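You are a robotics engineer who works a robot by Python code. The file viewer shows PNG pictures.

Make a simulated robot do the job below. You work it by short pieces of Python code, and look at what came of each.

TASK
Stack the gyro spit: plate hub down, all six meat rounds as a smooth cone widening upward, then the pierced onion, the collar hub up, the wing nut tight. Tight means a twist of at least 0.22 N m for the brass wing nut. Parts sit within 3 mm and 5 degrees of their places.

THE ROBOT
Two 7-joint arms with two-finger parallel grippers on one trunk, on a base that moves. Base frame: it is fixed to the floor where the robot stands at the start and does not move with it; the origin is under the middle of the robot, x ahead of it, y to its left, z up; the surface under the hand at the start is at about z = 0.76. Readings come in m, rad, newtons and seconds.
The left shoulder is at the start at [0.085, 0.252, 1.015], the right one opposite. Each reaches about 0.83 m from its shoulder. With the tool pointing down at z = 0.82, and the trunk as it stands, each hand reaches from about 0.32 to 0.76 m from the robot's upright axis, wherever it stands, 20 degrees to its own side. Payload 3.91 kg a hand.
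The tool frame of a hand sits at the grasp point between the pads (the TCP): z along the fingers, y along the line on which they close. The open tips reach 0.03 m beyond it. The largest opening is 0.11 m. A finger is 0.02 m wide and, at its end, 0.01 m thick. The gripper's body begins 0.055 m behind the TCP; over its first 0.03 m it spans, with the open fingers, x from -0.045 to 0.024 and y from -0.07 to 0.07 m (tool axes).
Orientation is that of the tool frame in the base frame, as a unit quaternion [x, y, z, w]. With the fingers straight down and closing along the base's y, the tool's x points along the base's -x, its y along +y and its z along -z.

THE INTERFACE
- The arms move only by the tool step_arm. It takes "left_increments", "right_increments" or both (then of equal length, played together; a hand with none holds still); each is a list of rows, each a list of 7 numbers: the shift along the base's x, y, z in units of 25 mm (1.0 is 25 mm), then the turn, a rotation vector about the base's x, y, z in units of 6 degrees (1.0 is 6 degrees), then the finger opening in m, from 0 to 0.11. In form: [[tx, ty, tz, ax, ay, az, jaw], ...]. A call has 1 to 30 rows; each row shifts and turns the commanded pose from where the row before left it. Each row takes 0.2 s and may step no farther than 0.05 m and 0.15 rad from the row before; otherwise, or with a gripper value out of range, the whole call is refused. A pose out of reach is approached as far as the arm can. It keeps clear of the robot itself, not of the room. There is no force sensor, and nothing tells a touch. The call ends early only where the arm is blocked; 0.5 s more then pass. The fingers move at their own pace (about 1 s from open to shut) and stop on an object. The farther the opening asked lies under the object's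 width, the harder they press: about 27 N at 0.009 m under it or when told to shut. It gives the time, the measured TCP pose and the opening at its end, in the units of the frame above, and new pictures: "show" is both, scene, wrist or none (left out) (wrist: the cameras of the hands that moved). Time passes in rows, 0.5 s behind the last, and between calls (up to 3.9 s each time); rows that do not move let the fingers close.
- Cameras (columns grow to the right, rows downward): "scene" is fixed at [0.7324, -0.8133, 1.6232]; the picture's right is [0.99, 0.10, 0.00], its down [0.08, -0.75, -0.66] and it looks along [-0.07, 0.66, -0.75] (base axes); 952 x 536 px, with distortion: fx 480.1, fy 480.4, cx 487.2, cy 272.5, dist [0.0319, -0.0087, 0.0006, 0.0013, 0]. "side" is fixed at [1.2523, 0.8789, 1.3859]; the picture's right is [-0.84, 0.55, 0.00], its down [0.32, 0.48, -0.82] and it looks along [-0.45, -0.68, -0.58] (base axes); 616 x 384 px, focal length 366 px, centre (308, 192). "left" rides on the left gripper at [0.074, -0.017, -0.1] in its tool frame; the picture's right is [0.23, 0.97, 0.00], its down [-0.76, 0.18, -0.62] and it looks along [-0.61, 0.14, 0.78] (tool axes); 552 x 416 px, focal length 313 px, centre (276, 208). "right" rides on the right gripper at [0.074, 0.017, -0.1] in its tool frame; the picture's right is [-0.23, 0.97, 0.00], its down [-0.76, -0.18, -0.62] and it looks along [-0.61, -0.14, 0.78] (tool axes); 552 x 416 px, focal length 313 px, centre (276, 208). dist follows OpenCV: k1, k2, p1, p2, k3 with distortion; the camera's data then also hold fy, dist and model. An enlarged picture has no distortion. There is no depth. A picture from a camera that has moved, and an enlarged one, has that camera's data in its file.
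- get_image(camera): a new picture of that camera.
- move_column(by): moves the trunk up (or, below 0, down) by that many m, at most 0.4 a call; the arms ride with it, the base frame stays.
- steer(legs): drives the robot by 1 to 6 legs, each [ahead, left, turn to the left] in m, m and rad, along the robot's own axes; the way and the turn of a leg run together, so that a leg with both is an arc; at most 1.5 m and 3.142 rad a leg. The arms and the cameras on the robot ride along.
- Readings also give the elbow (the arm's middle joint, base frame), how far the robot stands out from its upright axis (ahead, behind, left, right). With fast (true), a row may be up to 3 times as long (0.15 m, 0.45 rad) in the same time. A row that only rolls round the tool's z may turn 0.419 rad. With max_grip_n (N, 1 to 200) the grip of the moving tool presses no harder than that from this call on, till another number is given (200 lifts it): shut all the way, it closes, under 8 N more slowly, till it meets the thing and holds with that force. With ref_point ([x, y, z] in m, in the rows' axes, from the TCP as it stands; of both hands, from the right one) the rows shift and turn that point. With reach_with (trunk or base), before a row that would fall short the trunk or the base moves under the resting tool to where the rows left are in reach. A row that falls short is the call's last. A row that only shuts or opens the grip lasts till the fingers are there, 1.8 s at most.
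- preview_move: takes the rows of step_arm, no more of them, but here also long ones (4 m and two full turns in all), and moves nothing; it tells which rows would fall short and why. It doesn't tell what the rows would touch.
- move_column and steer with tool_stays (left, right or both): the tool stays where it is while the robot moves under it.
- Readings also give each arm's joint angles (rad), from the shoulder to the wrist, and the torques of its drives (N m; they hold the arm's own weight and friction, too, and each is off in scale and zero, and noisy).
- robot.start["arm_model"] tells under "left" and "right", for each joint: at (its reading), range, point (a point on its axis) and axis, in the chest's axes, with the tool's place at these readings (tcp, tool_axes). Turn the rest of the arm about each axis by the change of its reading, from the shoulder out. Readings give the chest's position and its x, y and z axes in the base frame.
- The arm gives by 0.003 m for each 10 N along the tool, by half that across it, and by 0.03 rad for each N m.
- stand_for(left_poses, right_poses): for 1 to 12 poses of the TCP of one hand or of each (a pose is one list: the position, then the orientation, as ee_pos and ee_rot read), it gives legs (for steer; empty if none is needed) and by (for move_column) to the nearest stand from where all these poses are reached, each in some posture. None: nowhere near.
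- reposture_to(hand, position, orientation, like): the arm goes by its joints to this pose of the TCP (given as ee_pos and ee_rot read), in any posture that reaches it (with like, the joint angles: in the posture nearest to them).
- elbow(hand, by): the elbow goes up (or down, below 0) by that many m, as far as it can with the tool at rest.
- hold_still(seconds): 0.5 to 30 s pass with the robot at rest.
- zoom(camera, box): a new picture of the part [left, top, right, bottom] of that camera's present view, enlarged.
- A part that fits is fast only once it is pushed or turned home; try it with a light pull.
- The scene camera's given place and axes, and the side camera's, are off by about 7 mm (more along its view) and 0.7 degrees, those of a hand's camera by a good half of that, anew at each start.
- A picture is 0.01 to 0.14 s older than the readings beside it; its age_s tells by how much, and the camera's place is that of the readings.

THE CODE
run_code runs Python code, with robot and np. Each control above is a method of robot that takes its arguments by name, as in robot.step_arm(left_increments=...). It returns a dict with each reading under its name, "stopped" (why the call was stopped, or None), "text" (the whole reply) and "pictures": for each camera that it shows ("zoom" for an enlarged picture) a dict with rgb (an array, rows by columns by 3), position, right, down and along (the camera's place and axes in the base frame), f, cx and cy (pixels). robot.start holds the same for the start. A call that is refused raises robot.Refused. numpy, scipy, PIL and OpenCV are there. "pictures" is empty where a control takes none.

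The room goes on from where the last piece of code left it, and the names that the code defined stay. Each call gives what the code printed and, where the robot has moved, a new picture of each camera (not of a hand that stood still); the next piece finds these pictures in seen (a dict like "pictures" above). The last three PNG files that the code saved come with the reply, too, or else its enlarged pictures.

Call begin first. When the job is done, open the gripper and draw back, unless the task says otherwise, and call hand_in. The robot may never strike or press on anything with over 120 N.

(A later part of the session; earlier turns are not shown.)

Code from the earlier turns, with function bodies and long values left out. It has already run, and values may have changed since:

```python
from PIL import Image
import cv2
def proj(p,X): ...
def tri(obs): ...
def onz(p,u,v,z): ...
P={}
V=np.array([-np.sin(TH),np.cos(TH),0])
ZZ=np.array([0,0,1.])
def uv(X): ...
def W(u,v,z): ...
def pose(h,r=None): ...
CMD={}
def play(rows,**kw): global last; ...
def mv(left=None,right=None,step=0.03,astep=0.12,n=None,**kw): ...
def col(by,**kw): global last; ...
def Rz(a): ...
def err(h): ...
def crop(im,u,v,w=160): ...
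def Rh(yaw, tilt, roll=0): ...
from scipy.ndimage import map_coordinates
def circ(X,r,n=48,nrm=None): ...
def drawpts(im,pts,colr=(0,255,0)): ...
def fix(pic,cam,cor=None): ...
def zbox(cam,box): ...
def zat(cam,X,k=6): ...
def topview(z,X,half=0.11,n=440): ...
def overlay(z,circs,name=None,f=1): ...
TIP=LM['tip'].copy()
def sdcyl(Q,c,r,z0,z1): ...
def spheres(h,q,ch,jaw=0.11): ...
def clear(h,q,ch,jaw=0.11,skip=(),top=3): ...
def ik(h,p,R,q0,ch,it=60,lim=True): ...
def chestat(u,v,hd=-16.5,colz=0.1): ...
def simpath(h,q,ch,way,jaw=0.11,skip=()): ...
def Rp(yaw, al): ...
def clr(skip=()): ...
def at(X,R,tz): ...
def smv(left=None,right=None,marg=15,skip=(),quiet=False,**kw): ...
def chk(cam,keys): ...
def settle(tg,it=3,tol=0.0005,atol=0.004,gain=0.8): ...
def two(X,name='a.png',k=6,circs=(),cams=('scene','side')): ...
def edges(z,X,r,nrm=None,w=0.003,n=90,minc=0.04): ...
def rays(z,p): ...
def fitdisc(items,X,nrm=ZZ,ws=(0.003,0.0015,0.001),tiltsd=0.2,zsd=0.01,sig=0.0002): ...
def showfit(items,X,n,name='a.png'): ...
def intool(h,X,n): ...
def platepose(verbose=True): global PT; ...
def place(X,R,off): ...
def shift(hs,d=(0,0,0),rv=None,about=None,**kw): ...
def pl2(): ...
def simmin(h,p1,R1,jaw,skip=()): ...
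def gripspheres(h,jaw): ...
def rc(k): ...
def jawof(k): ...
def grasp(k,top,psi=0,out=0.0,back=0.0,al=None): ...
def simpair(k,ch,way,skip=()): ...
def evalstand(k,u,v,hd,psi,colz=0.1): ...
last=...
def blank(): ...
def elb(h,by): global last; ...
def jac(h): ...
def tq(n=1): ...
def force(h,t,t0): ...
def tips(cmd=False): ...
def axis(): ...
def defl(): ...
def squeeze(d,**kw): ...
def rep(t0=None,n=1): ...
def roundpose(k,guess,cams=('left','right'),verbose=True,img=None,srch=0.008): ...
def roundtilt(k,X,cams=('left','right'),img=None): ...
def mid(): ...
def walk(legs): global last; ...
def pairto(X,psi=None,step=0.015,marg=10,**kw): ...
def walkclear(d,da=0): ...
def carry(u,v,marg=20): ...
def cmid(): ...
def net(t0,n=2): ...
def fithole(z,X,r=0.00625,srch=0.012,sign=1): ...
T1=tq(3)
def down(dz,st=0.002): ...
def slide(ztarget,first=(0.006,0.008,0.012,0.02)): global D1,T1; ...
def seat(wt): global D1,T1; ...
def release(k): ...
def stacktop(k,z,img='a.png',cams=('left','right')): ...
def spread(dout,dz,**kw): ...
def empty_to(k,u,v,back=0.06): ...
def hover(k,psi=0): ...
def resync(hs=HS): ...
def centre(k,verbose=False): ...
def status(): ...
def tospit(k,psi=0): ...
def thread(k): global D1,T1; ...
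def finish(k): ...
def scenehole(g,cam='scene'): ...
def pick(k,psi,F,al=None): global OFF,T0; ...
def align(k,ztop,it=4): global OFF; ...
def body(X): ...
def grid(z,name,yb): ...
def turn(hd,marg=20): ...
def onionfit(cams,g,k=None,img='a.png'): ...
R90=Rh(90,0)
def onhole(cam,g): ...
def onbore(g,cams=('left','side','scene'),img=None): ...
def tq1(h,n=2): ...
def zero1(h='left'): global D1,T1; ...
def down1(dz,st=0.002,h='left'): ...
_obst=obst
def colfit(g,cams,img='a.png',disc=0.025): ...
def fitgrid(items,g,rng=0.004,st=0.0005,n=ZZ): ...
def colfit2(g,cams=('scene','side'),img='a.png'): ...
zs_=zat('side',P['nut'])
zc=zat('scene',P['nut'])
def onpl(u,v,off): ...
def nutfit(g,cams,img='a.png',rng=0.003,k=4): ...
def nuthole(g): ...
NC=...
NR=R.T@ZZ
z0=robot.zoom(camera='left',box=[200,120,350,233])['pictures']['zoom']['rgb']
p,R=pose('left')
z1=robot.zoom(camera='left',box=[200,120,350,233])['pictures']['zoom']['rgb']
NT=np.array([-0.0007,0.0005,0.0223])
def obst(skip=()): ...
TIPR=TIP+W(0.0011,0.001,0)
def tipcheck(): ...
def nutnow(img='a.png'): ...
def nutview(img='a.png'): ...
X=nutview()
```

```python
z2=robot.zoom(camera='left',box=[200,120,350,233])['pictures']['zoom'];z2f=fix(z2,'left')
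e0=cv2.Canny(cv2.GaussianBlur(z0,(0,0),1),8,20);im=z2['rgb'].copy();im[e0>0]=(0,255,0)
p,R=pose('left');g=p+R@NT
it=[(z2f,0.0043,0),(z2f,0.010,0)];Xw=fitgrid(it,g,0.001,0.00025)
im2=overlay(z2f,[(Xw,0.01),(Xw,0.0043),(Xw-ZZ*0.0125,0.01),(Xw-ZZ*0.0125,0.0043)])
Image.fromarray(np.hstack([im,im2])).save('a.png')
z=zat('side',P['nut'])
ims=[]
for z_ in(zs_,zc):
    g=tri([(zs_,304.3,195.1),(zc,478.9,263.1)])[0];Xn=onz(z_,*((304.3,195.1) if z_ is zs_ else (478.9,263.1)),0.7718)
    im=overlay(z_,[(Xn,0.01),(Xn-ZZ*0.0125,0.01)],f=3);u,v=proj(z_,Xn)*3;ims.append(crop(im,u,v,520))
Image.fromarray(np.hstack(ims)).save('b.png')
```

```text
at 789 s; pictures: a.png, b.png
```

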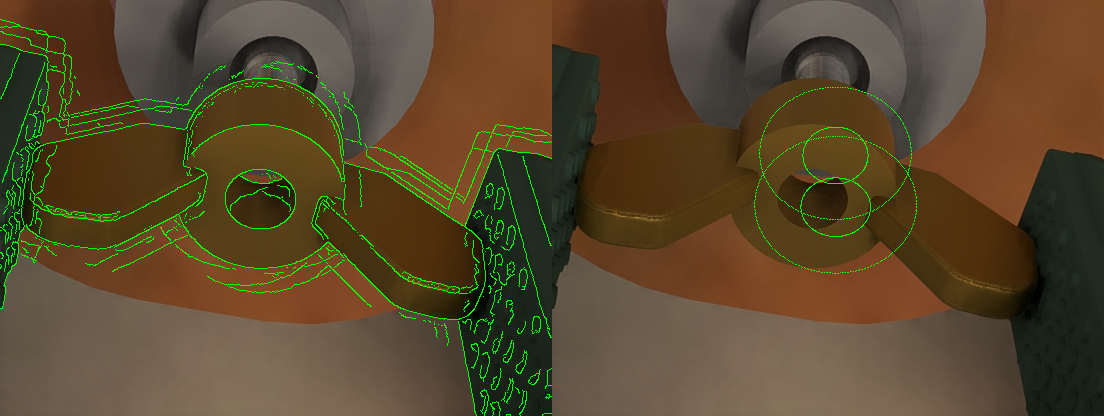

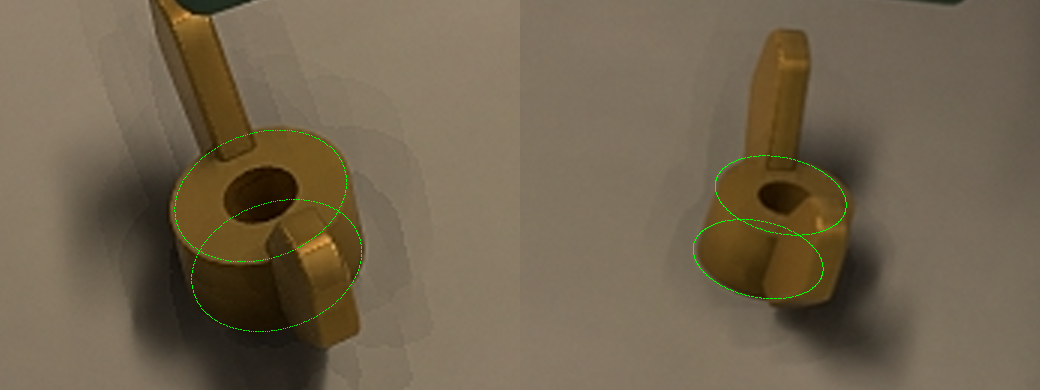

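```python
RH=0.0105
def nutview(img='a.png',verbose=True):
    p,R=pose('left');g=p+R@NT-(TIPR-TIP)
    z=[zat(c,g-ZZ*0.008) for c in('scene','side')];it=[(z_,r,h) for z_ in z for r,h in((0.0043,0),(RH,0),(RH,-0.012))]
    X=fitgrid(it,g,0.003);ims=[]
    for z_ in z:
        im=overlay(z_,[],f=3)
        for c,r,cl in[(X,RH,(0,255,0)),(X,0.0043,(0,255,0)),(X-ZZ*0.012,RH,(0,255,0)),(TIP-ZZ*0.014,0.004,(0,255,255))]: im=drawpts(im,proj(z_,circ(c,r,80))*3,cl)
        u,v=proj(z_,TIP)*3;ims.append(crop(im,u,v,520))
    if img: Image.fromarray(np.hstack(ims)).save(img)
    if verbose: print(' nut-tip',(uv(X-TIP)*1000).round(2),'tool',(R.T@(X+TIPR-TIP-p)*1000).round(1))
    return X
X=nutview();d=TIP-X;d[2]=-0.002
shift(['left'],d*np.array([0.7,0.7,1]));X=nutview()
d=TIP-X;d[2]=-0.002
shift(['left'],d*np.array([0.5,0.5,1]));X=nutview()
zero1()
if np.linalg.norm((X-TIP)[:2])<0.001:
    for i in range(7):
        F,dd=down1(0.0012);X=nutview()
        if F[2]<-2.5: print('touch');break
```

```text
nut-tip [ 0.92 -0.41 17.5 ] tool [-0.2 -0.6 22.5]
 nut-tip [ 0.6  0.4 16.1] tool [-1.4  1.6 22.4]
 nut-tip [ 0.71  0.01 14.7 ] tool [-1.4 -0.2 23.1]
z 1.1024 xy [1.8 0.4] F [-0.1  0.2 -0.1] dev [0.3 0.9 0.5] gap 0.055
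 nut-tip [ 0.68  0.04 13.3 ] tool [-0.5  0.  23.8]
z 1.1006 xy [1.  1.4] F [-0.   0.2 -0.2] dev [-0.5  1.8 -0.1] gap 0.055
 nut-tip [ 0.36  0.78 12.1 ] tool [-0.3 -0.4 23.2]
z 1.0997 xy [0.1 0.3] F [-0.1 -0.2 -0. ] dev [-1.4  0.7  0.2] gap 0.055
 nut-tip [ 0.74 -0.08 11.  ] tool [-0.6 -1.6 23.4]
z 1.0974 xy [0.3 0.1] F [ 0.3 -0.4 -0.6] dev [-1.2  0.6 -0.9] gap 0.055
 nut-tip [ 0.76 -0.25  9.4 ] tool [-0.6 -1.5 22.7]
z 1.0961 xy [ 1.7 -0.4] F [ 0.2  0.1 -0.1] dev [ 0.2  0.1 -1. ] gap 0.055
 nut-tip [ 0.48 -0.33  7.7 ] tool [-1.   0.2 23.1]
z 1.0954 xy [2.5 0.1] F [-0.1  0.3  0. ] dev [ 1.   0.6 -0.5] gap 0.055
 nut-tip [ 0.67 -0.28  6.6 ] tool [-0.5  0.8 23.5]
z 1.0937 xy [ 1.6 -0. ] F [-0.1  0.4  0.1] dev [ 0.1  0.4 -1. ] gap 0.055
 nut-tip [ 0.54 -0.21  5.4 ] tool [-0.7 -0.  23. ]
at 797 s; pictures: scene, left, side, a.png
```

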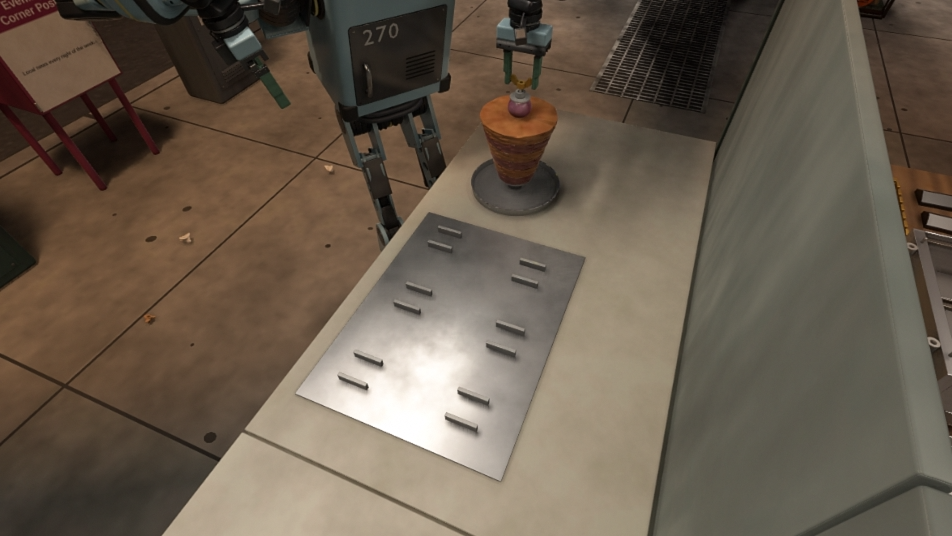

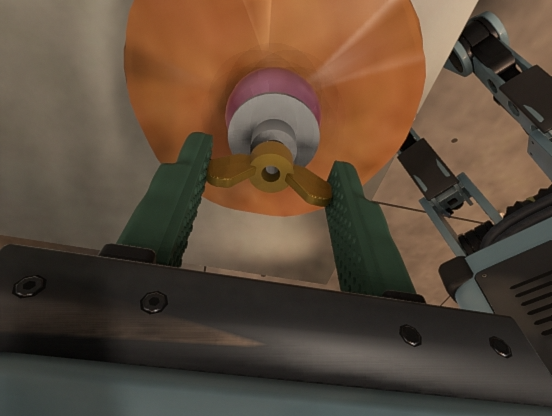

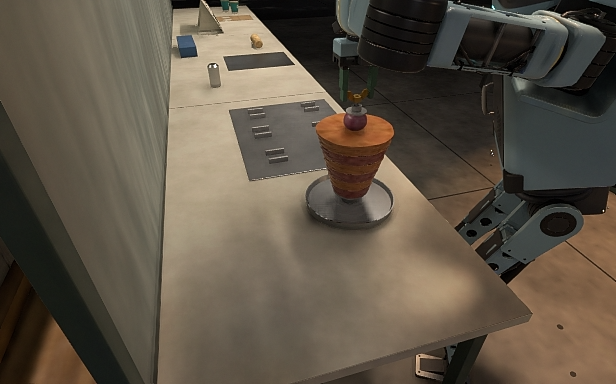

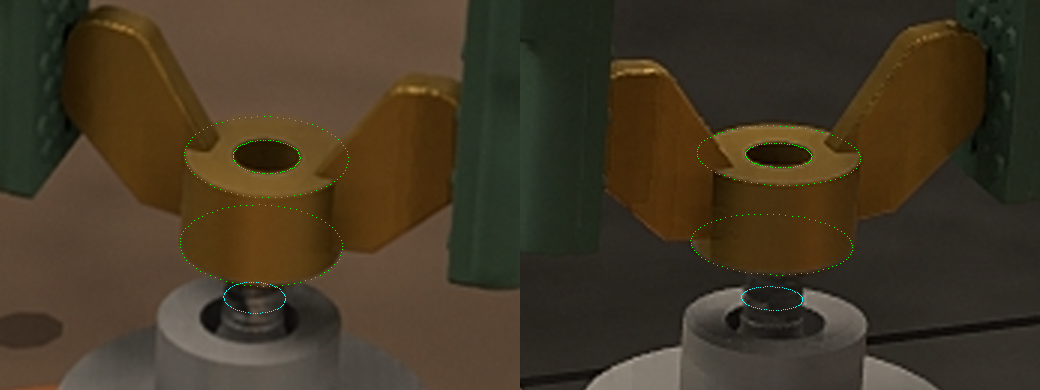

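```python
for i in range(10):
    F,dd=down1(0.0012);X=nutview()
    if F[2]<-2.5: print('touch');break
print(last['left_joint torques'])
```

```text
z 1.0926 xy [1.2 0.7] F [-0.3  0.4 -0.1] dev [-0.3  1.2 -0.9] gap 0.055
 nut-tip [ 0.45 -0.24  4.2 ] tool [-0.  -0.3 23.1]
z 1.0909 xy [ 0.6 -0.6] F [-0.1  0.4 -0.1] dev [-0.9 -0.2 -1.4] gap 0.055
 nut-tip [0.46 0.08 3.1 ] tool [-1.6 -0.9 22.5]
z 1.0894 xy [ 1.1 -1. ] F [-0.3  0.5  0.1] dev [-0.4 -0.5 -1.7] gap 0.055
 nut-tip [0.4  0.27 1.9 ] tool [-2.2 -0.3 22.2]
z 1.0892 xy [ 1.3 -0.1] F [ 0.4  0.2 -0. ] dev [-0.2  0.4 -0.7] gap 0.055
 nut-tip [ 0.17 -0.01  0.8 ] tool [-1.   0.1 23.1]
z 1.0876 xy [-0.1 -0.2] F [ 1.2  0.2 -0.3] dev [-1.6  0.2 -1.1] gap 0.055
 nut-tip [-0.17  0.1   0.1 ] tool [-1.2 -1.  22.2]
z 1.0876 xy [-0.1 -0.2] F [ 3.1 -1.4 -2.5] dev [-1.6  0.2  0.1] gap 0.055
 nut-tip [-0.15  0.    0.1 ] tool [-1.2 -1.  22.2]
touch
[14.55, 0.4, 7.81, -2.4, -0.66, -0.14, -0.05]
at 801 s; pictures: scene, left, side, a.png
```

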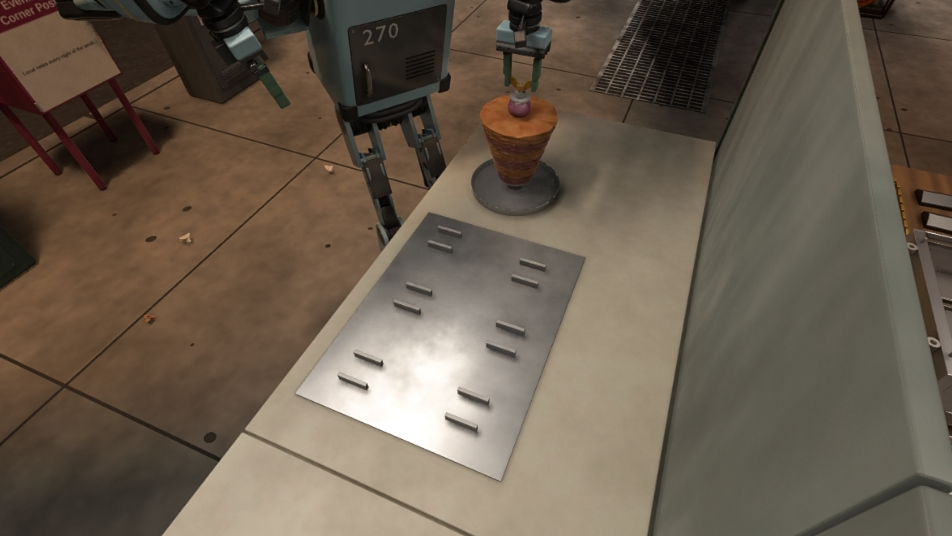

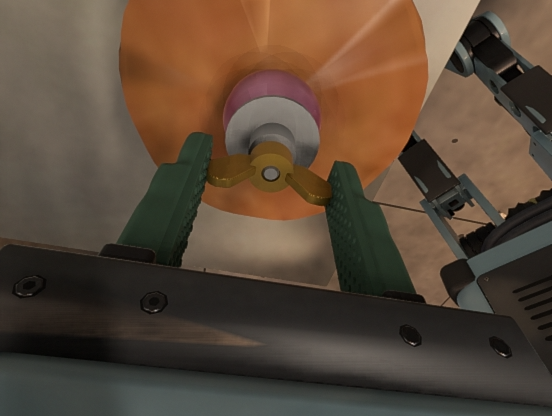

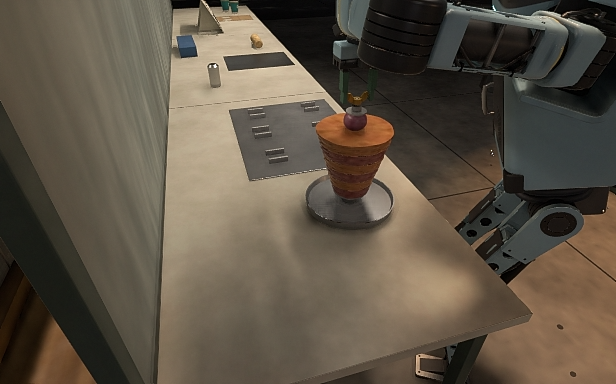

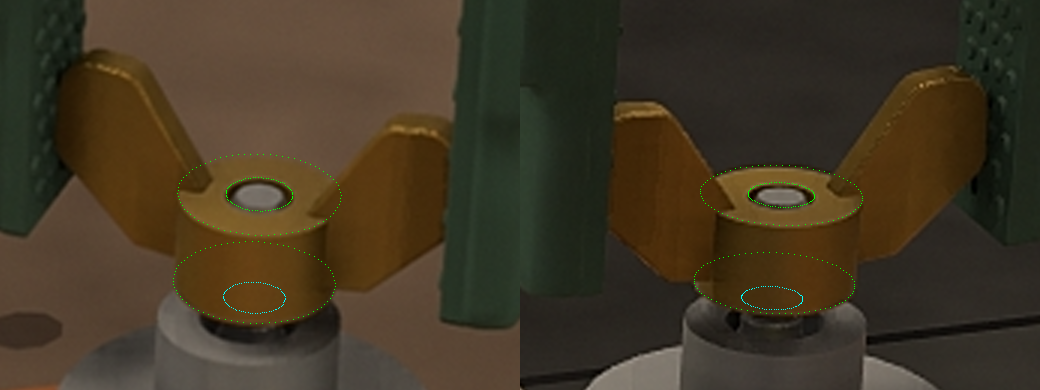

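```python
NT=np.array([-0.0009,-0.0002,0.0228])
YAW=90.
def tw(n=3):
    o=[last['left_joint torques'][6]]
    for i in range(n-1): mv(left=(None,));o.append(last['left_joint torques'][6])
    return float(np.mean(o))
def spin(da,dz=0,astep=0.12,jaw=None):
    global YAW
    p,R,j=CMD['left'];j=j if jaw is None else jaw;c=p+R@NT;N=max(1,int(np.ceil(abs(np.radians(da))/astep)));rows=[];pp=p
    for i in range(1,N+1):
        Ri=Rz(da*i/N)@R;pi=c+ZZ*dz*i/N-Ri@NT
        rows.append([*map(float,(pi-pp)/0.025),0.,0.,float(da/N/6),float(j)]);pp=pi
    t=robot.preview_move(left_increments=rows[:30])['text']
    if 'every row is in reach' not in t: raise RuntimeError(t)
    play({'left':rows});YAW+=da
def nutz():
    p,R=pose('left');g=np.r_[TIP[:2],(p+R@NT)[2]]
    z=[zat(c,g-ZZ*0.008) for c in('scene','side')];it=[(z_,r,h) for z_ in z for r,h in((RH,0),(RH,-0.012))]
    X=fitgrid(it,g,0.0015);return (X-TIP)*1000
def info(n=3):
    t7=tw(n);p,R=pose('left');F=force('left',tq1('left',1),T1)
    print('yaw %.0f q7 %.2f t7 %.3f'%(YAW,last['left_joint angles'][6],t7),'hand nut',(uv(p+R@NT-TIPR)*1000).round(1),'err',*err('left'),'F',F.round(1),'gap',last['left_finger_gap'],'seen',uv(nutz()).round(1));return t7
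shift(['left'],W(-0.0007,0.0002,-0.0005));B7=tw(8);print('bias',B7);info()
for i in range(4):
    spin(-45,-0.00016);t7=info()
    if abs(t7-B7)>0.25: break
X=nutview()
```

```text
bias -0.03375
yaw 90 q7 0.37 t7 -0.033 hand nut [-0.9 -0.3 -0.5] err [-0.4 -0.8  2.2] [-1.2 -0.9 -0. ] F [ 0.3  0.1 -2.6] gap 0.055 seen [-0.3  0.  -0.2]
yaw 45 q7 -0.41 t7 -0.077 hand nut [-0.7 -0.6 -0.7] err [-0.2 -1.2  2.1] [ 2.1  0.  -3.5] F [-1.1  2.9 -2.8] gap 0.055 seen [ 0.  -0.1 -0.2]
yaw 0 q7 -1.19 t7 -0.073 hand nut [-0.7 -1.1 -0.9] err [-0.3 -1.6  2.1] [-1.  -1.4  3.6] F [-1.8  2.9 -2.8] gap 0.055 seen [ 0.1 -0.5 -0.4]
yaw -45 q7 -1.98 t7 -0.070 hand nut [-0.5 -1.4 -0.5] err [-0.3 -2.   2.7] [-0.6 -0.8 -4.7] F [ 1.2  2.5 -2.8] gap 0.055 seen [ 0.3 -0.2 -0.5]
yaw -90 q7 -2.76 t7 -0.040 hand nut [-1.  -1.4 -0.7] err [-0.7 -1.8  2.6] [-2.  -1.5  2.8] F [ 1.4  2.6 -2.5] gap 0.055 seen [-0.3  0.2 -1. ]
 nut-tip [-0.26  0.11 -0.9 ] tool [ 0.6  0.5 23. ]
at 814 s; pictures: scene, left, side, a.png
```

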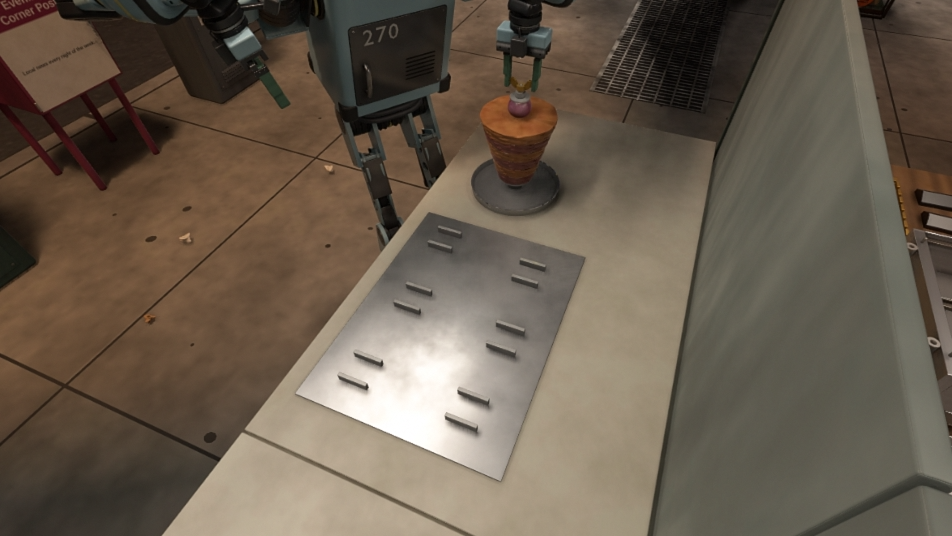

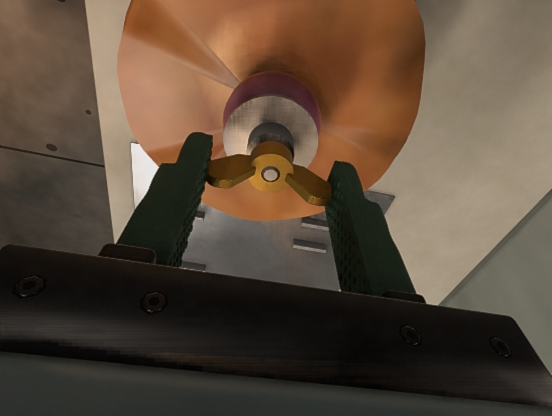

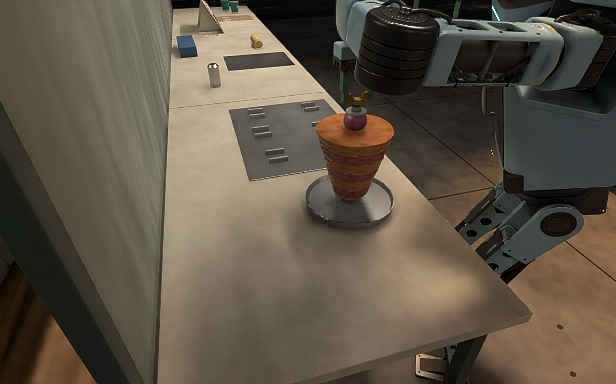

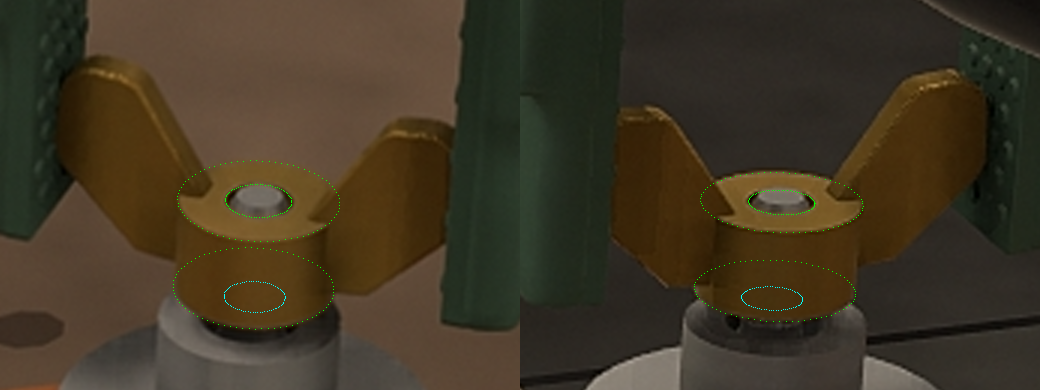

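```python
def regrip(da=180,F=14):
    mv(left=(None,None,0.075),n=2)
    spin(da,0,0.3)
    mv(left=(None,None,0.062));mv(left=(None,None,0.0),max_grip_n=F);mv(left=(None,),n=3)
def stroke(total=180,st=15,lim=0.09,pitch=0.0015):
    done=0;log=[]
    while done<total-1e-6:
        spin(-st,-pitch*st/360);done+=st;t=tw(2)-B7
        if abs(t)>lim: t=tw(5)-B7
        log.append(round(t,2))
        if abs(t)>lim: print(log);info();return True
    print(log);info();return False
shift(['left'],W(0,-0.0005,0.0012))
for i in range(2):
    regrip();info(1)
    if stroke(): break
X=nutview()
```

```text
yaw 90 q7 0.36 t7 -0.050 hand nut [-0.6  0.2 -1.5] err [0.5 0.  0.6] [1.6 8.7 2.8] F [-0.5  0.4 -0.2] gap 0.0549 seen [-0.3  0.2 -0.9]
[-0.02, -0.06, -0.04, -0.06, -0.06, -0.04, -0.05, -0.05, -0.06, -0.07, -0.06, -0.06]
yaw -90 q7 -2.77 t7 -0.073 hand nut [ 0.6  0.3 -1.6] err [ 1.3 -0.2  1.3] [-0.8 -3.1 -4.4] F [0.3 5.1 2.9] gap 0.0549 seen [-0.1  0.5 -1.5]
yaw 90 q7 0.37 t7 -0.030 hand nut [0.3 1.1 0.1] err [1.5 0.6 3. ] [4.  5.5 2.8] F [-0.5  0.5 -0.1] gap 0.0547 seen [-0.1  0.5 -1.5]
[-0.05, -0.03, -0.05, -0.05, -0.05, -0.05, -0.05, -0.04, -0.04, -0.05, -0.04, -0.05]
yaw -90 q7 -2.76 t7 -0.077 hand nut [-0.1 -0.5 -0.4] err [ 0.5 -0.6  3.2] [-7.6 -0.7 -2.8] F [1.8 4.6 2.4] gap 0.0547 seen [-0.3  0.4 -2.1]
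 nut-tip [-0.33  0.27 -2.19] tool [-0.1 -0.4 24.6]
at 857 s; pictures: scene, side, a.png
```

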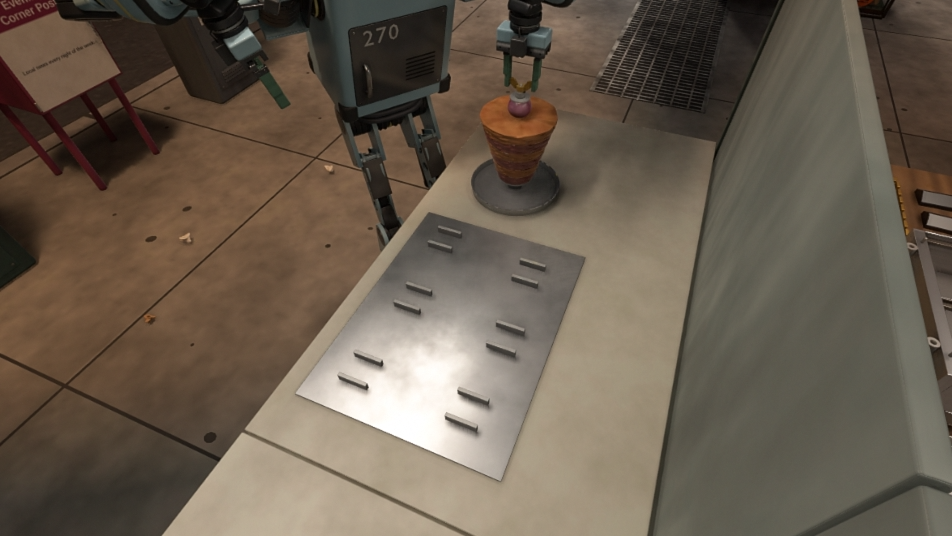

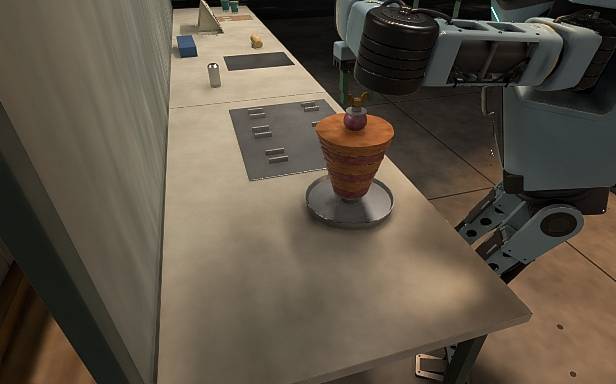

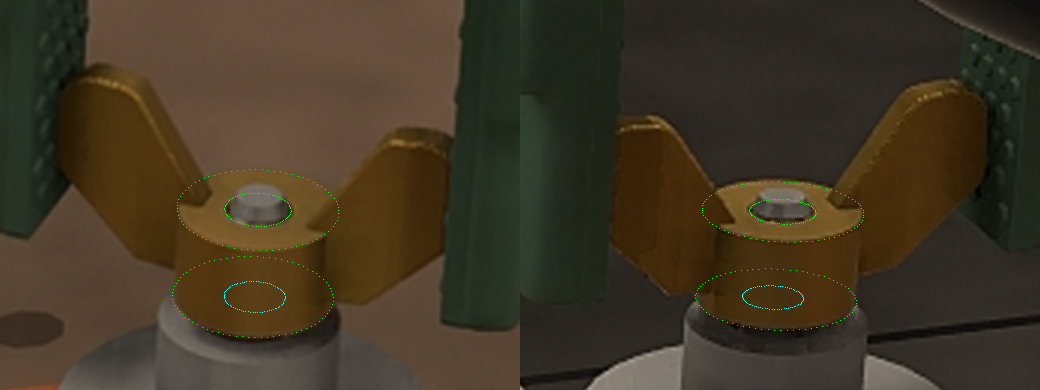

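```python
NT=np.array([-0.0002,-0.0002,0.0228])
def regrip(da=180,F=14,d=None):
    mv(left=(None,None,0.075),n=2)
    spin(da,0,0.3)
    if d is not None: shift(['left'],d)
    mv(left=(None,None,0.062));mv(left=(None,None,0.0),max_grip_n=F);mv(left=(None,),n=3)
hit=False
for i in range(4):
    regrip(d=W(0,-0.0007,-0.0012) if i==0 else None)
    if stroke(lim=0.11): hit=True;break
X=nutview();print(hit)
```

```text
[0.0, -0.05, -0.03, -0.06, -0.06, -0.06, -0.07, -0.05, -0.08, -0.06, -0.07, -0.06]
yaw -90 q7 -2.76 t7 -0.070 hand nut [-0.2 -0.6 -2.4] err [ 0.4 -0.7  3.2] [-3.2  0.1  2.8] F [-1.6  4.1  5.2] gap 0.055 seen [ 0.1  0.1 -2.6]
[-0.04, 0.0, -0.07, -0.03, 0.02, -0.04, -0.03, 0.0, 0.02, -0.04, -0.05, -0.05]
yaw -90 q7 -2.75 t7 -0.050 hand nut [-0.5  1.  -2.2] err [0.4 0.9 4.1] [-4.  -5.5  0. ] F [-3.  -0.4  5.4] gap 0.0551 seen [-0.5  0.3 -3.4]
[-0.06, -0.03, -0.04, -0.05, -0.06, -0.01, -0.03, -0.07, -0.06, -0.06, -0.07, -0.04]
yaw -90 q7 -2.76 t7 -0.057 hand nut [-1.1  0.1 -2.2] err [-0.4 -0.   4.9] [ 4.4 -6.7 -2.8] F [-5.4 -1.   1.8] gap 0.055 seen [-0.4 -0.1 -3.9]
[-0.06, -0.07, -0.06, -0.04, -0.05, -0.06, -0.07, -0.06, -0.07, -0.06, -0.03, -0.07]
yaw -90 q7 -2.76 t7 -0.070 hand nut [-1.3  0.4 -1.4] err [-0.6  0.4  6.4] [ 1.2 -9.1 -2.8] F [-4.8 -3.3  2.3] gap 0.055 seen [-0.  -1.7 -3.4]
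 nut-tip [-0.22  0.59 -4.5 ] tool [ 0.   0.9 25.9]
False
at 945 s; pictures: scene, side, a.png
```

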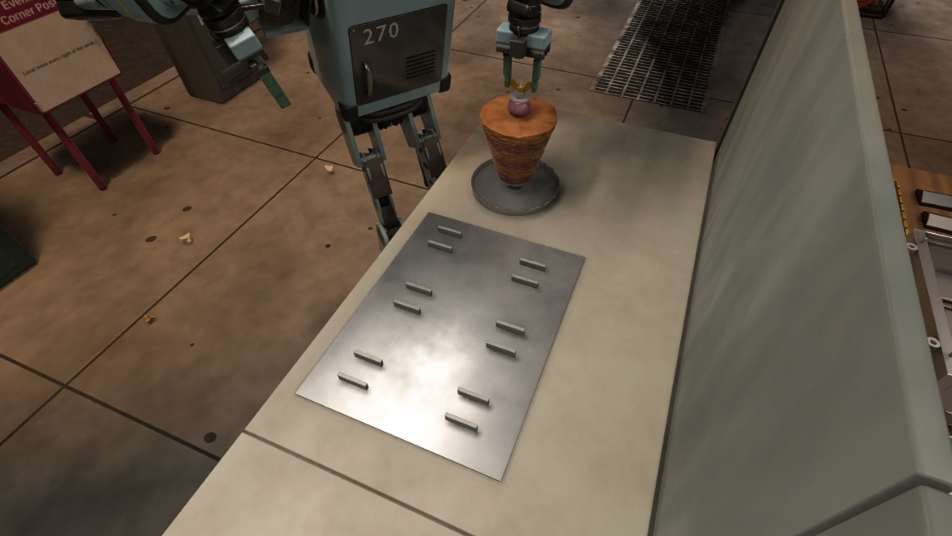

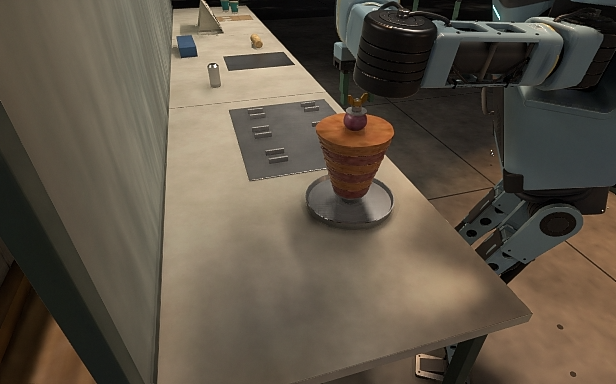

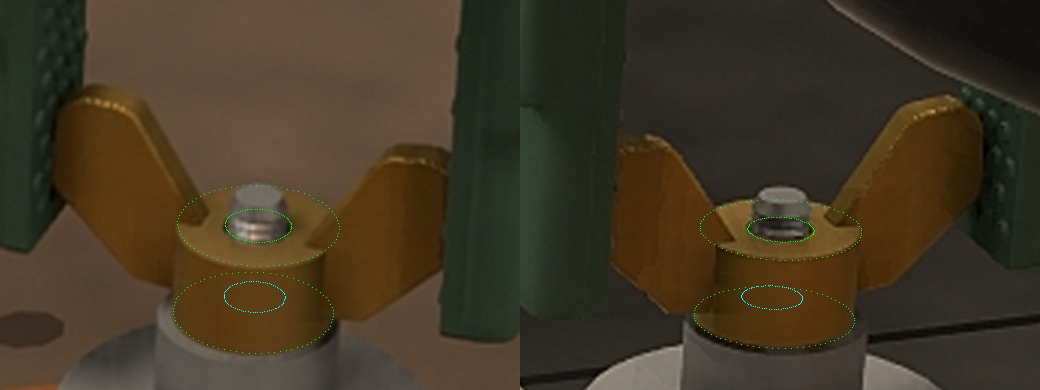

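```python
def regrip2(da,F=14,zn=-0.0052):
    global T1,B7
    mv(left=(None,None,0.08),n=2)
    if da: spin(da,0,0.3)
    resync(('left',))
    R=Rh(YAW,0);tg=place(np.r_[TIPR[:2],TIP[2]+zn],R,NT);mv(left=tg);settle({'left':tg},it=1,tol=0.001,atol=0.01)
    T1=tq1('left',3);b=tw(8);print('open bias %.3f'%b)
    mv(left=(None,None,0.062));mv(left=(None,None,0.0),max_grip_n=F);mv(left=(None,),n=3);info(4)
regrip2(180)
hit=stroke(180,7.5,0.12,0.00125);X=nutview();print(hit)
```

```text
settle left [-1.8  1.3  0.8] [-1.6 -8.8 -3. ]
open bias -0.038
yaw 90 q7 0.37 t7 -0.035 hand nut [ 0.  0. -5.] err [ 0.2 -1.  -0.5] [ 0.8 -2.4  0.3] F [-0.1  0.4  0.3] gap 0.0546 seen [-0.3  0.4 -4.5]
[-0.05, -0.06, -0.07, -0.05, -0.06, -0.03, -0.02, -0.06, -0.03, -0.02, -0.05, -0.07, -0.04, -0.01, -0.05, -0.0, -0.05, -0.05, -0.06, -0.07, -0.06, -0.08, -0.1, -0.1]
yaw -90 q7 -2.76 t7 -0.090 hand nut [-0.1 -1.2 -4.4] err [-0.3 -2.   0.7] [-2.8 -1.6  1.9] F [-3.5  2.5  2.9] gap 0.0546 seen [ 0.   0.5 -5.1]
 nut-tip [-0.04  0.42 -5.1 ] tool [ 1.4 -0.1 23.5]
False
at 985 s; pictures: scene, side, a.png
```

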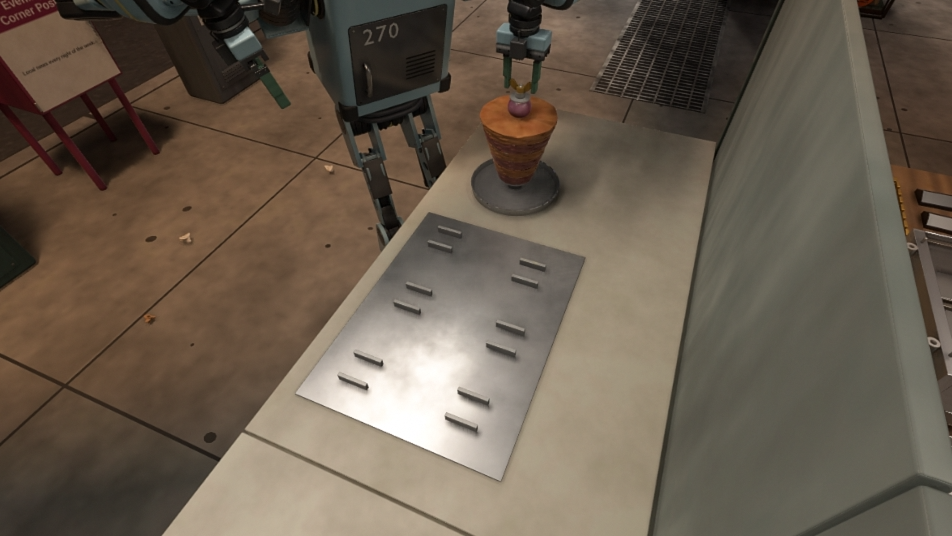

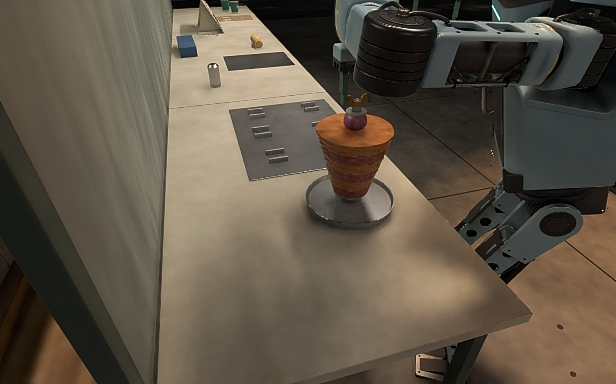

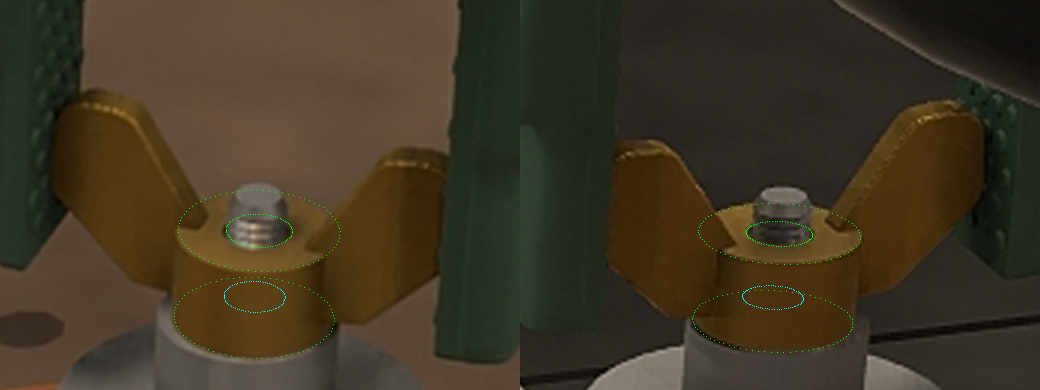

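```python
regrip2(180,F=16,zn=-0.006)
B7=-0.036
def tighten(target,st=3,maxdeg=150):
    done=0
    while done<maxdeg:
        spin(-st,-0.00125*st/360);done+=st;t=B7-tw(4)
        print('%.1f:%.2f'%(YAW,t),end=' ')
        if t>target: break
        if t>0.2: st=min(st,2)
    print();return t
tighten(0.2);info(6);X=nutview()
```

```text
settle left [-1.4  0.7 -0.5] [ 7.2 -0.4 -5.8]
open bias -0.035
yaw 90 q7 0.37 t7 -0.042 hand nut [-1.6 -0.1 -7.4] err [-0.1 -0.5 -1.3] [-0.7  1.   0.3] F [-2.5 -1.5  0.1] gap 0.0547 seen [-0.3  0.3 -5.4]
87.0:0.11 84.0:0.11 81.0:0.12 78.0:0.13 75.0:0.12 72.0:0.14 69.0:0.14 66.0:0.14 63.0:0.16 60.0:0.18 57.0:0.21 
yaw 57 q7 -0.20 t7 -0.155 hand nut [-1.2 -0.3 -7.4] err [ 0.1 -0.7 -1.2] [-3.3 -0.1  7.7] F [-3.6  1.   2.7] gap 0.0547 seen [-0.7  0.3 -5.5]
 nut-tip [-0.08  0.38 -5.2 ] tool [-1.4 -0.8 20.6]
at 1015 s; pictures: scene, left, side, a.png
```

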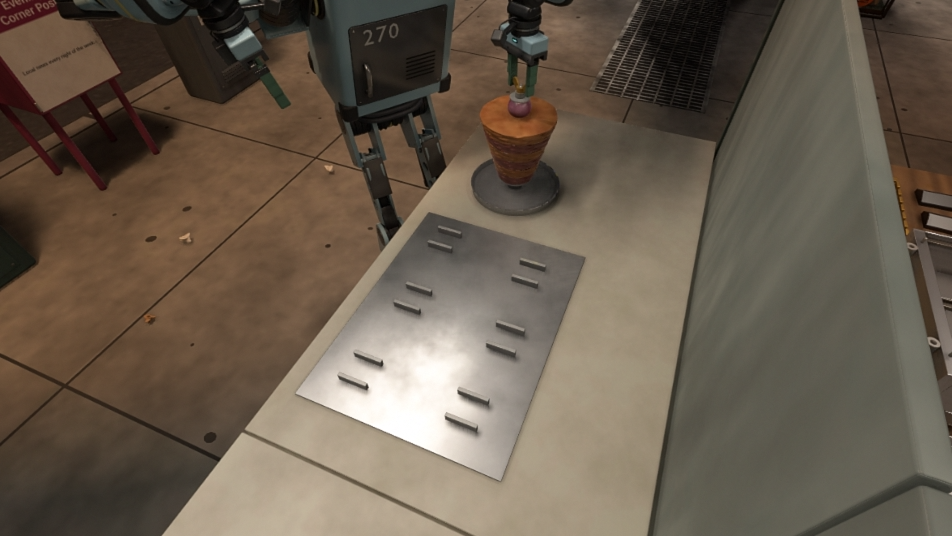

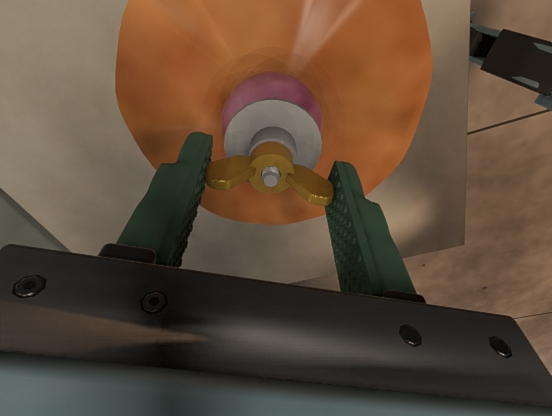

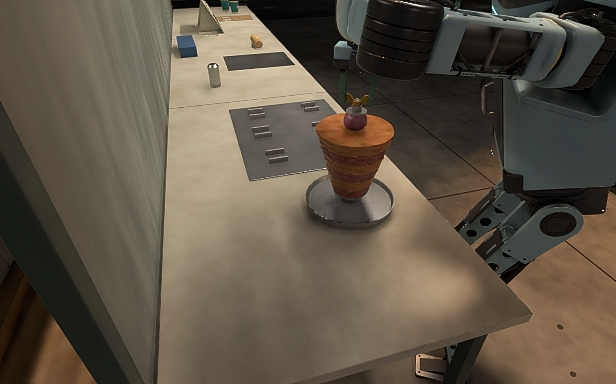

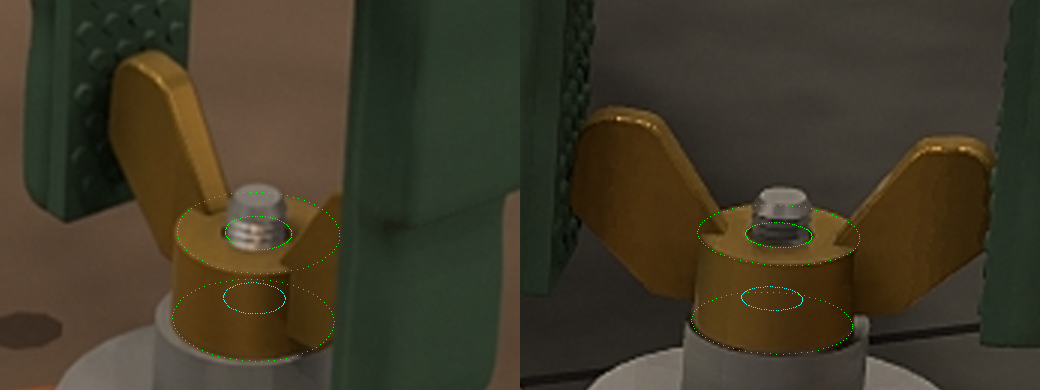

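```python
def tighten(target,st=3,maxdeg=100):
    done=0;h=[]
    while done<maxdeg:
        spin(-st,-0.00125*st/360);done+=st;o=[B7-last['left_joint torques'][6]]
        for i in range(3): mv(left=(None,));o.append(B7-last['left_joint torques'][6])
        h.append(np.mean(o));print('%.0f'%YAW,np.round(o,2),'mean %.3f'%h[-1],'q7',last['left_joint angles'][6],'gap',last['left_finger_gap'])
        if len(h)>1 and np.mean(h[-2:])>target: break
tighten(0.35)
z3=robot.zoom(camera='left',box=[200,120,350,233])['pictures']['zoom']['rgb'];im=z3.copy();im[e0>0]=(0,255,0);Image.fromarray(im).save('b.png')
X=nutview()
```

```text
54 [0.22 0.19 0.17 0.12] mean 0.179 q7 -0.246 gap 0.0547
51 [0.22 0.17 0.15 0.12] mean 0.169 q7 -0.304 gap 0.0547
48 [0.21 0.2  0.14 0.15] mean 0.179 q7 -0.349 gap 0.0547
45 [0.24 0.21 0.17 0.15] mean 0.197 q7 -0.401 gap 0.0549
42 [0.22 0.2  0.15 0.15] mean 0.184 q7 -0.452 gap 0.0549
39 [0.26 0.2  0.18 0.14] mean 0.199 q7 -0.508 gap 0.0549
36 [0.3  0.23 0.16 0.17] mean 0.219 q7 -0.557 gap 0.0549
33 [0.27 0.29 0.22 0.18] mean 0.244 q7 -0.611 gap 0.0551
30 [0.27 0.23 0.2  0.15] mean 0.216 q7 -0.658 gap 0.0551
27 [0.28 0.24 0.19 0.15] mean 0.219 q7 -0.717 gap 0.0551
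24 [0.26 0.25 0.21 0.17] mean 0.226 q7 -0.764 gap 0.0551
21 [0.32 0.25 0.2  0.19] mean 0.244 q7 -0.819 gap 0.0551
18 [0.26 0.19 0.13 0.14] mean 0.184 q7 -0.876 gap 0.0551
15 [0.28 0.26 0.19 0.17] mean 0.229 q7 -0.925 gap 0.0551
12 [0.35 0.24 0.19 0.14] mean 0.234 q7 -0.983 gap 0.0551
9 [0.31 0.26 0.19 0.15] mean 0.232 q7 -1.028 gap 0.0551
6 [0.25 0.2  0.16 0.13] mean 0.189 q7 -1.082 gap 0.055
3 [0.18 0.14 0.09 0.08] mean 0.126 q7 -1.136 gap 0.0546
0 [0.14 0.1  0.07 0.07] mean 0.099 q7 -1.192 gap 0.0537
-3 [0.12 0.07 0.08 0.06] mean 0.087 q7 -1.241 gap 0.0535
-6 [ 0.04  0.02  0.   -0.01] mean 0.017 q7 -1.293 gap 0.0526
-9 [ 0.03 -0.03 -0.05 -0.03] mean -0.016 q7 -1.347 gap 0.052
-12 [-0.17 -0.13 -0.17 -0.16] mean -0.154 q7 -1.408 gap 0.0336
-15 [-0.25 -0.17 -0.14 -0.11] mean -0.164 q7 -1.454 gap 0.0202
-18 [ 0.03 -0.04 -0.03 -0.04] mean -0.016 q7 -1.499 gap 0.0196
-21 [-0.05 -0.11 -0.05 -0.04] mean -0.059 q7 -1.557 gap 0.0197
-24 [ 0.   -0.04 -0.04 -0.03] mean -0.023 q7 -1.609 gap 0.0193
-27 [0.02 0.   0.02 0.  ] mean 0.014 q7 -1.658 gap 0.0188
-30 [0.14 0.18 0.14 0.11] mean 0.146 q7 -1.71 gap 0.019
-33 [0.15 0.13 0.16 0.11] mean 0.142 q7 -1.759 gap 0.0192
-36 [0.17 0.2  0.13 0.13] mean 0.162 q7 -1.806 gap 0.0192
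-39 [0.18 0.18 0.14 0.08] mean 0.149 q7 -1.864 gap 0.0195
-42 [0.19 0.14 0.1  0.07] mean 0.129 q7 -1.923 gap 0.0197
-45 [0.16 0.13 0.1  0.07] mean 0.119 q7 -1.972 gap 0.0197
 nut-tip [ 0.91  0.61 -5.3 ] tool [-0.3  2.6 21.5]
at 1068 s; pictures: scene, left, side, b.png, a.png
```

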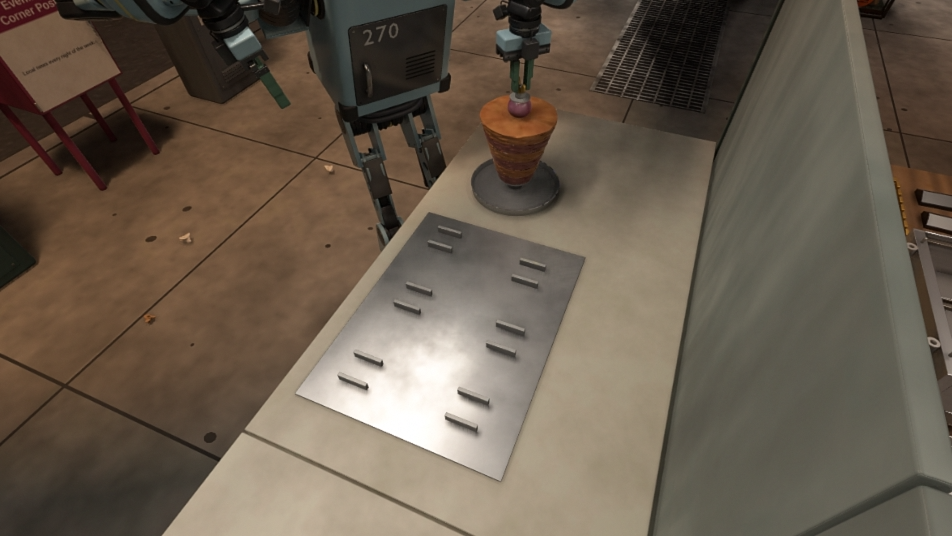

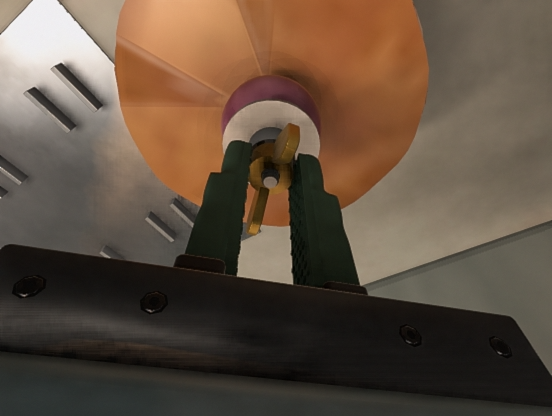

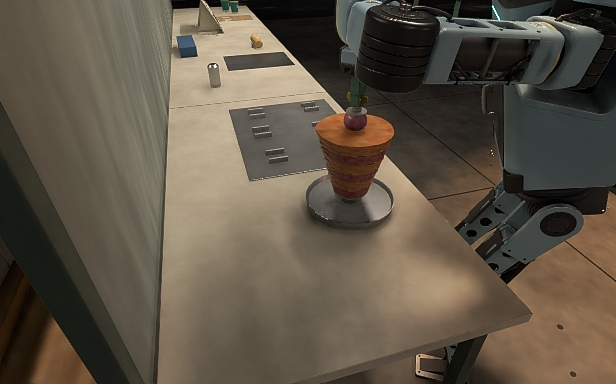

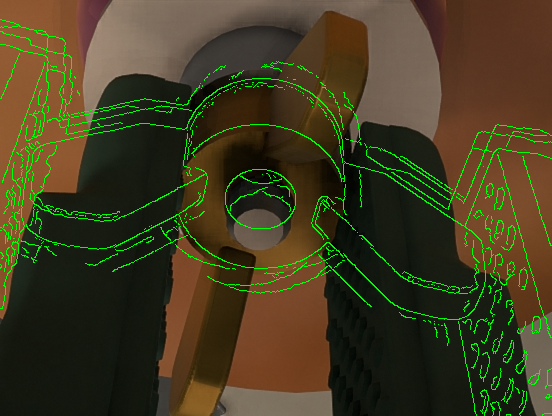

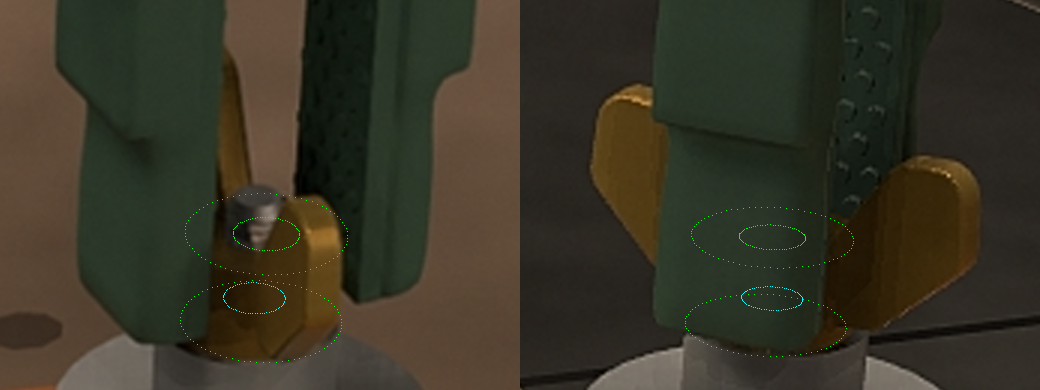

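```python
mv(left=(None,None,0.036),n=3,max_grip_n=200)
WP=np.array([(10.3,-8),(15.1,-7.9),(26.6,2.1),(27.3,6.3),(26.5,12),(23.5,15.3),(16.9,14.8),(7.4,1.0)])/1000
def wingpts(yaw,zt,n=10):
    d=Rz(yaw)@V;w=np.cross(d,ZZ);c=np.r_[TIP[:2],zt];o=[]
    t=np.linspace(0,1,n,endpoint=False)[:,None];L=np.vstack([WP[i]+(WP[i+1]-WP[i])*t for i in range(len(WP)-1)])
    for s in(1,-1):
        for f in(1,-1): o.append(c+s*L[:,:1]*d+L[:,1:]*ZZ+f*0.0022*w)
    return o
def nutyaw(g,rng=25,img='a.png',zt=None):
    zt=zt or TIP[2]-0.0053;zs=[zat(c,TIP) for c in('scene','side')];G=[]
    for z in zs:
        im=np.log(cv2.GaussianBlur(z['rgb'].astype(np.float32),(0,0),1.0)+12);a=im[...,0]-im[...,2]
        G.append((cv2.Sobel(a,cv2.CV_32F,1,0)/8,cv2.Sobel(a,cv2.CV_32F,0,1)/8))
    ys=np.arange(g-rng,g+rng,0.5);S=[]
    for y in ys:
        s=0
        for z,(gx,gy) in zip(zs,G):
            for L in wingpts(y,zt):
                E=proj(z,L);T=np.gradient(E,axis=0);N=np.c_[T[:,1],-T[:,0]];N/=np.linalg.norm(N,axis=1)[:,None]+1e-9;p=E-0.5
                s+=np.tanh(np.abs(map_coordinates(gx,[p[:,1],p[:,0]],order=1)*N[:,0]+map_coordinates(gy,[p[:,1],p[:,0]],order=1)*N[:,1])/0.1).sum()
        S.append(s)
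    y=ys[np.argmax(S)]
    if img:
        ims=[]
        for z in zs:
            im=drawpts(overlay(z,[],f=3),proj(z,np.vstack(wingpts(y,zt,30)))*3);u,v=proj(z,TIP-ZZ*0.003)*3;ims.append(crop(im,u,v,520))
        Image.fromarray(np.hstack(ims)).save(img)
    return y
NY=nutyaw(35);print('nut yaw',NY,'hand',YAW,last['left_finger_gap']);info(6)
```

```text
nut yaw 38.0 hand -45.0 0.036
yaw -45 q7 -1.98 t7 -0.043 hand nut [-1.1 -1.2 -6.6] err [-0.  -1.7 -0.1] [1.4 0.6 3.4] F [-0.4  0.3  0.5] gap 0.036 seen [-0.7  0.3 -5.5]
at 1070 s; pictures: scene, left, side, a.png
```

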